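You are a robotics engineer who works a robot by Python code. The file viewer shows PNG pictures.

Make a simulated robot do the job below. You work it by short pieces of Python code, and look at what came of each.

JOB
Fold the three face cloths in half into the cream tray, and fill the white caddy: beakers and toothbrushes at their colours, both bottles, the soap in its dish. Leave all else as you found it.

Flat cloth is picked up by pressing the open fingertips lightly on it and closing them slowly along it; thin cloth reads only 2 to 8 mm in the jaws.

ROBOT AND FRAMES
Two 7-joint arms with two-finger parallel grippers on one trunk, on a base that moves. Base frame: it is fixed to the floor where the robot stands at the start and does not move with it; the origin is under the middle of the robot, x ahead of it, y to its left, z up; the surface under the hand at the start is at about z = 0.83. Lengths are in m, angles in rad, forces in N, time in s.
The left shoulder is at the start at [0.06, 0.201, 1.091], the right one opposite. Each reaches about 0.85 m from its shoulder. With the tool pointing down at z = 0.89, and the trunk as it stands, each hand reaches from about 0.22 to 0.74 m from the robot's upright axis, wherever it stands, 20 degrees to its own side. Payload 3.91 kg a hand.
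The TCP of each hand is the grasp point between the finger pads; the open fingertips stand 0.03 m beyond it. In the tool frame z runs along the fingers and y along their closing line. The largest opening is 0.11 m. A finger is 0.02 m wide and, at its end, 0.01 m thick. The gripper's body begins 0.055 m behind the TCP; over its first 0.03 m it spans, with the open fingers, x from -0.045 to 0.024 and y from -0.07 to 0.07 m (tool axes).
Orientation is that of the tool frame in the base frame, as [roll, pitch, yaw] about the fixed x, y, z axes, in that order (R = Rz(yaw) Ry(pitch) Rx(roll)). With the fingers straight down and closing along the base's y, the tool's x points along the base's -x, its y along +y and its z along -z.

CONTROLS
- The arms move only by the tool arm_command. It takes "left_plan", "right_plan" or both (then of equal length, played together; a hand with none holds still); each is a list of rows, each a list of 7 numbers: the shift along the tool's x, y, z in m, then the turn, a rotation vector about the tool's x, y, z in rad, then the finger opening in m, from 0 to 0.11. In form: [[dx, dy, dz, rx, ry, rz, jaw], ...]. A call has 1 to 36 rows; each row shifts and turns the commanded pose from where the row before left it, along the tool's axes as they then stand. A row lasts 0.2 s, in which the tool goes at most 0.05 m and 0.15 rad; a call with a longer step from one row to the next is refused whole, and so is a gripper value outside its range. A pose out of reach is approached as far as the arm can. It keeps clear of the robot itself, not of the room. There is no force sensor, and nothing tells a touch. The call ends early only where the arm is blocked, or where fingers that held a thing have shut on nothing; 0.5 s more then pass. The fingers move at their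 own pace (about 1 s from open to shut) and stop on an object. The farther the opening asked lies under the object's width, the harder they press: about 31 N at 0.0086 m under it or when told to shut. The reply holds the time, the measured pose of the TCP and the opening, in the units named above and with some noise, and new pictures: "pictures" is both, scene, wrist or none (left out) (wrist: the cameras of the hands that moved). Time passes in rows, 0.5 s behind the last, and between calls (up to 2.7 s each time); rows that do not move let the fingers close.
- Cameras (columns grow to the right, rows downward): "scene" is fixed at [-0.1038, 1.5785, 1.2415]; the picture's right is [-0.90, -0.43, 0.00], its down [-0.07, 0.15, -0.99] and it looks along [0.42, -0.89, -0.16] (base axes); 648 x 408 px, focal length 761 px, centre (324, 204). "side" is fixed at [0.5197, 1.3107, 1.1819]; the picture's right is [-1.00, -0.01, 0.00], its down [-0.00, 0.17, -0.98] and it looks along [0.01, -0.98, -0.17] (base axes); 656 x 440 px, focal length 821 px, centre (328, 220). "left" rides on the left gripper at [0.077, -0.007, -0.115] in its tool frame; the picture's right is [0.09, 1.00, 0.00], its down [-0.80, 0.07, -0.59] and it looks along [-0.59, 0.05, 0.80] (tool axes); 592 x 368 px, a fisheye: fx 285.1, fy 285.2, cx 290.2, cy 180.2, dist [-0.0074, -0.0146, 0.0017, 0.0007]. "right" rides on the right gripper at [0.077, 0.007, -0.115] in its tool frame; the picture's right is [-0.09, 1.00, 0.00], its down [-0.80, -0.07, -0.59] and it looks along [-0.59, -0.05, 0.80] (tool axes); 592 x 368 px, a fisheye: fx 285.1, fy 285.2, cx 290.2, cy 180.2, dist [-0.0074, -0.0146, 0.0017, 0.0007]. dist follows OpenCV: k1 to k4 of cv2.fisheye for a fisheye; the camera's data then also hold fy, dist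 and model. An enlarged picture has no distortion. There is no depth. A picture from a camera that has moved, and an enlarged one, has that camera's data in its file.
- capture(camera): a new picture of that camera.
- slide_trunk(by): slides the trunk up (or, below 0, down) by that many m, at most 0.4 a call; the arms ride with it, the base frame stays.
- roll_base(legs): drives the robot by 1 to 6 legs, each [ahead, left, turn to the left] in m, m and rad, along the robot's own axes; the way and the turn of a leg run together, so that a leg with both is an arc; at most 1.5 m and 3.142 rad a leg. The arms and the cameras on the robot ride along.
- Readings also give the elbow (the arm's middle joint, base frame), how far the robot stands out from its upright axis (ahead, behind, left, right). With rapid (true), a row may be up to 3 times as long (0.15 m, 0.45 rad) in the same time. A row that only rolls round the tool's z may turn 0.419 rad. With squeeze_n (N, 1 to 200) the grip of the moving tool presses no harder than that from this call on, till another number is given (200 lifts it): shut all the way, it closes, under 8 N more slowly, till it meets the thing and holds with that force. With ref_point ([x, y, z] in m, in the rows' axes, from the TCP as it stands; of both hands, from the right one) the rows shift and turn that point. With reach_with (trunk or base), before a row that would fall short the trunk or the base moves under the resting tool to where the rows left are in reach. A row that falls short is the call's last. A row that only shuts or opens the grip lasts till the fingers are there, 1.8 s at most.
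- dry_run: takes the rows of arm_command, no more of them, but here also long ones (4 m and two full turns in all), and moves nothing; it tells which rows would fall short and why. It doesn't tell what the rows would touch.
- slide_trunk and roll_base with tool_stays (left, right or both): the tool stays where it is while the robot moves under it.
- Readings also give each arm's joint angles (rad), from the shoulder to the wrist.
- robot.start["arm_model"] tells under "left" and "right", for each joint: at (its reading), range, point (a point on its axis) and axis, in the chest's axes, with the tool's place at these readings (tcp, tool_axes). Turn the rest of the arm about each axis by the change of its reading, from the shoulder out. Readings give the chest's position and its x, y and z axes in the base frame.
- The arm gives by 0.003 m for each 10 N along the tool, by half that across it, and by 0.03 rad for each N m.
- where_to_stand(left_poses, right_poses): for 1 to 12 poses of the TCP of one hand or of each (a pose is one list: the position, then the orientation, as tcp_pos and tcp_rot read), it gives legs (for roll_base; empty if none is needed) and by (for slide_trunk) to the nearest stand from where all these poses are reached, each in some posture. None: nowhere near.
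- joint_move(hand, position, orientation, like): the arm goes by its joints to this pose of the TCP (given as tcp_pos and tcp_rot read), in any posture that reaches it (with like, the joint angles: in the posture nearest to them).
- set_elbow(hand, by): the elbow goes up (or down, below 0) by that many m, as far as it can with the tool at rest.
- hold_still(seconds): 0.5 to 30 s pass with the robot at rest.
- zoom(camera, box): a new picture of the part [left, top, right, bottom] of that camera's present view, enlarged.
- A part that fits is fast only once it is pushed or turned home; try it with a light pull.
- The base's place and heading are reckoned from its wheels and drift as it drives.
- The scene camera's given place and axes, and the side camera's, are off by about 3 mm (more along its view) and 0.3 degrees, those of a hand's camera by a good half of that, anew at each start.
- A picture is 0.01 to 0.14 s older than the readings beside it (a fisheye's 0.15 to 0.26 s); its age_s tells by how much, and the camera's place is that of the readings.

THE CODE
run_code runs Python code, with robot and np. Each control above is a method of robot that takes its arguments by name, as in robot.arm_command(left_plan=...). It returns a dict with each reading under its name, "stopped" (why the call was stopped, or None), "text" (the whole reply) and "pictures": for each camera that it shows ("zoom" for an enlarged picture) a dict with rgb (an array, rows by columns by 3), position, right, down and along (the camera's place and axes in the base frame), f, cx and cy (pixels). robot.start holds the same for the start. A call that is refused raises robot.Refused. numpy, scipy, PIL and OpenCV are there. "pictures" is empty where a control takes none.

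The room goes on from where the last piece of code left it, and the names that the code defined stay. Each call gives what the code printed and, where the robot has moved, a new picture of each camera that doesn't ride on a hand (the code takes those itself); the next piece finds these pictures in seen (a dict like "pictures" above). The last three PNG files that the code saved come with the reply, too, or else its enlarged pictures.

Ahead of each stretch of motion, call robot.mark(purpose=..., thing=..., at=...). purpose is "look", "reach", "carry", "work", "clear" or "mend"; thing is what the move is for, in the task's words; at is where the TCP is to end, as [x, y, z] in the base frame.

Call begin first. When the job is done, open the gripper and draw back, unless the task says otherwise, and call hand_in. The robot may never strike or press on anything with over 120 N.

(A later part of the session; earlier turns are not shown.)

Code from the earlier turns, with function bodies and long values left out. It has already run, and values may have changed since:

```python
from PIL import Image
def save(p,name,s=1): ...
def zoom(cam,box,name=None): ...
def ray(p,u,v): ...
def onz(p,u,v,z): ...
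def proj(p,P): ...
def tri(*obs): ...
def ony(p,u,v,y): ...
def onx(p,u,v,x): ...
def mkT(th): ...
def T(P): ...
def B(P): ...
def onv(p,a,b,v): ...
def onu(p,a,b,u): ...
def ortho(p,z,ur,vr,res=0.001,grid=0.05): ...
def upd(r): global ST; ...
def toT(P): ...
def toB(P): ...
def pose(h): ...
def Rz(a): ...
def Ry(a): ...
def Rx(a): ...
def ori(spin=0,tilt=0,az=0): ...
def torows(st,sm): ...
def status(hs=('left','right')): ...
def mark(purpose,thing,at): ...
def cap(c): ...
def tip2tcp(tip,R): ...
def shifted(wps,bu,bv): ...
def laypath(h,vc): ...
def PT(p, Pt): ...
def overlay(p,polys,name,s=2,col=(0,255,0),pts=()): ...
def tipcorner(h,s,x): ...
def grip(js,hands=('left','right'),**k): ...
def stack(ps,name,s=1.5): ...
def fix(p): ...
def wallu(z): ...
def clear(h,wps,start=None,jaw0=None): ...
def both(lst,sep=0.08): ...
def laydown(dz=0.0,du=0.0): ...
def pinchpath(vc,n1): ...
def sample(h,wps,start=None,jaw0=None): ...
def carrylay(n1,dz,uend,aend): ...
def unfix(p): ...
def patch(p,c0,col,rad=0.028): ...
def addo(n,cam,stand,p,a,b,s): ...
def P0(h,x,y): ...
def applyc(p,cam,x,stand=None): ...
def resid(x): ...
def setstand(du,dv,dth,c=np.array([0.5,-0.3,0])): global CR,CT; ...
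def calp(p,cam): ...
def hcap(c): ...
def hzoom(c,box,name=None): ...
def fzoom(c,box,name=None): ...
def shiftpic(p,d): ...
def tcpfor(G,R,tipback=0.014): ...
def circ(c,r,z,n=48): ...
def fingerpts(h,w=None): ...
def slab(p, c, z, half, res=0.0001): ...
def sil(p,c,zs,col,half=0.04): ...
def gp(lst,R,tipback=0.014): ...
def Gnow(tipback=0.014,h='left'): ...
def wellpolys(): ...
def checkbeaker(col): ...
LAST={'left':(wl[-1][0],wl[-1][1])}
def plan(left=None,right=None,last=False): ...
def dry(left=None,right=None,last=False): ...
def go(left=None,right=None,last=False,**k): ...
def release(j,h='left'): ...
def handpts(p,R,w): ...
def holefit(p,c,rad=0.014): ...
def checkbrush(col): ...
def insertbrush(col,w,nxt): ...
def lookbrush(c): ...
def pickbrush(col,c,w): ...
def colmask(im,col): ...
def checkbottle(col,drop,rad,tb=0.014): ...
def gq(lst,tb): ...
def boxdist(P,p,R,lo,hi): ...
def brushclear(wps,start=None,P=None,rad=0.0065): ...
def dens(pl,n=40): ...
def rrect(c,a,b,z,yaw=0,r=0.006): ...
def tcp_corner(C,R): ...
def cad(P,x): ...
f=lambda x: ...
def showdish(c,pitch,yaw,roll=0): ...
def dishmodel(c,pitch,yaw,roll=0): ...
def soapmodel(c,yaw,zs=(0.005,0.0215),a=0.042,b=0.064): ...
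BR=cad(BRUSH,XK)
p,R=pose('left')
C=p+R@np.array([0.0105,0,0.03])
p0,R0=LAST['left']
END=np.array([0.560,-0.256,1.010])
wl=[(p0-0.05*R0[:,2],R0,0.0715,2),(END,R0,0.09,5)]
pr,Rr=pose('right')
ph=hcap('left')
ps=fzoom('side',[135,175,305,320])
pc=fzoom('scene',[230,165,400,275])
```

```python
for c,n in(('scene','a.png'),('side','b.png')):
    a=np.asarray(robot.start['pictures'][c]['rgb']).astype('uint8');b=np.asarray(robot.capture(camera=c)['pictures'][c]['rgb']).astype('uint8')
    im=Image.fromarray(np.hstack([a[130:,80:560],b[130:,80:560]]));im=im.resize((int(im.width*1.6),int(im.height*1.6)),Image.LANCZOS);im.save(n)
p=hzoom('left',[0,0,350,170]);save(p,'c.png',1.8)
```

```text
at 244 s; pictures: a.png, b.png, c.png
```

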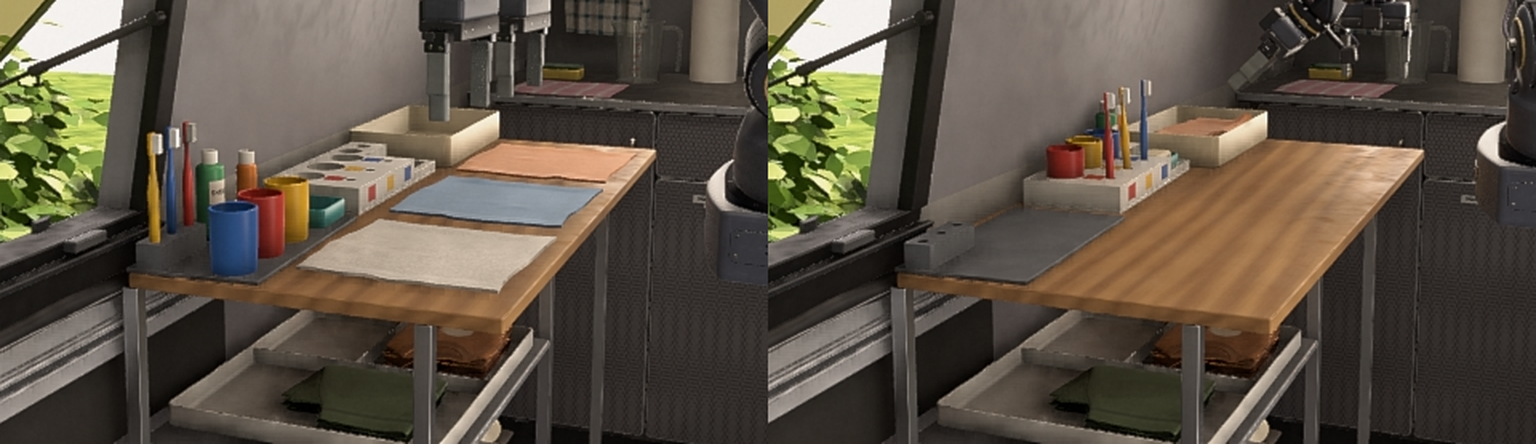

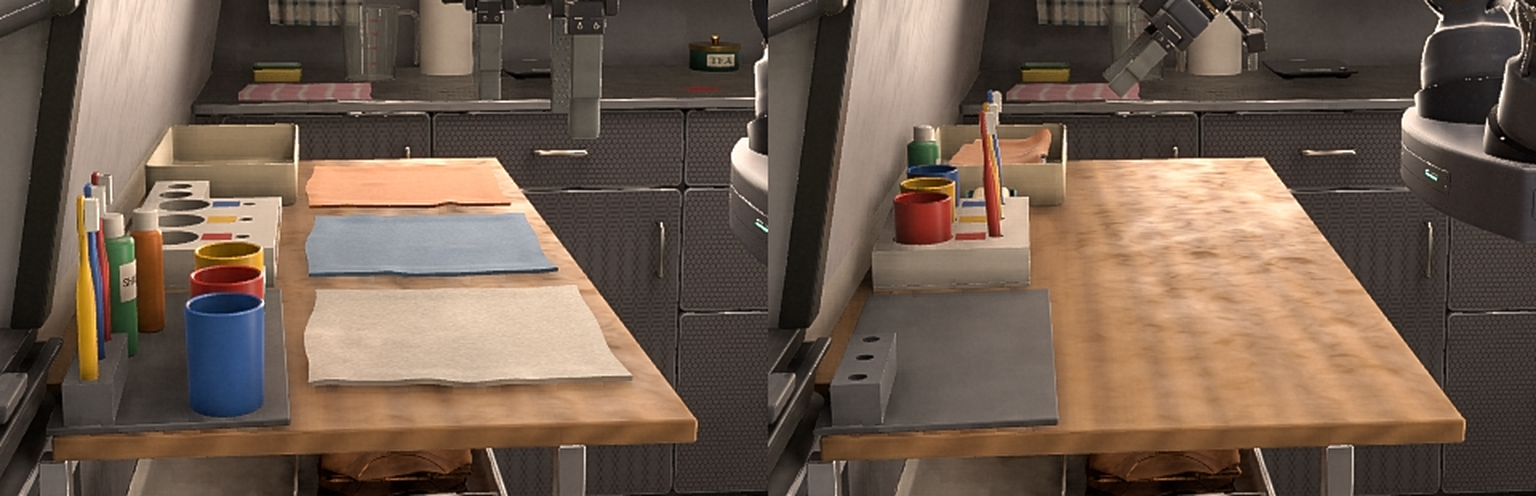

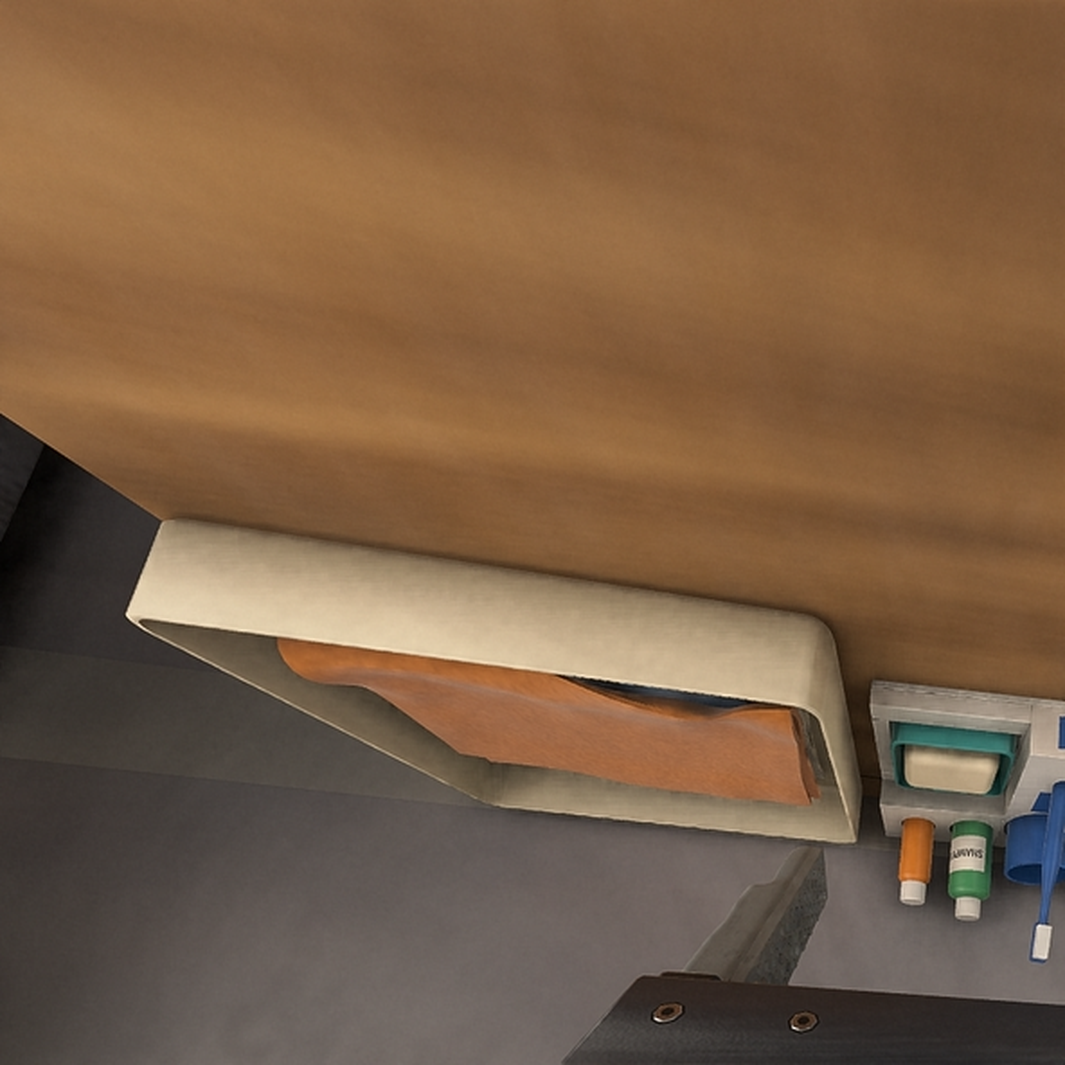

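Request:
hand_in()

```text
Handed in.
```

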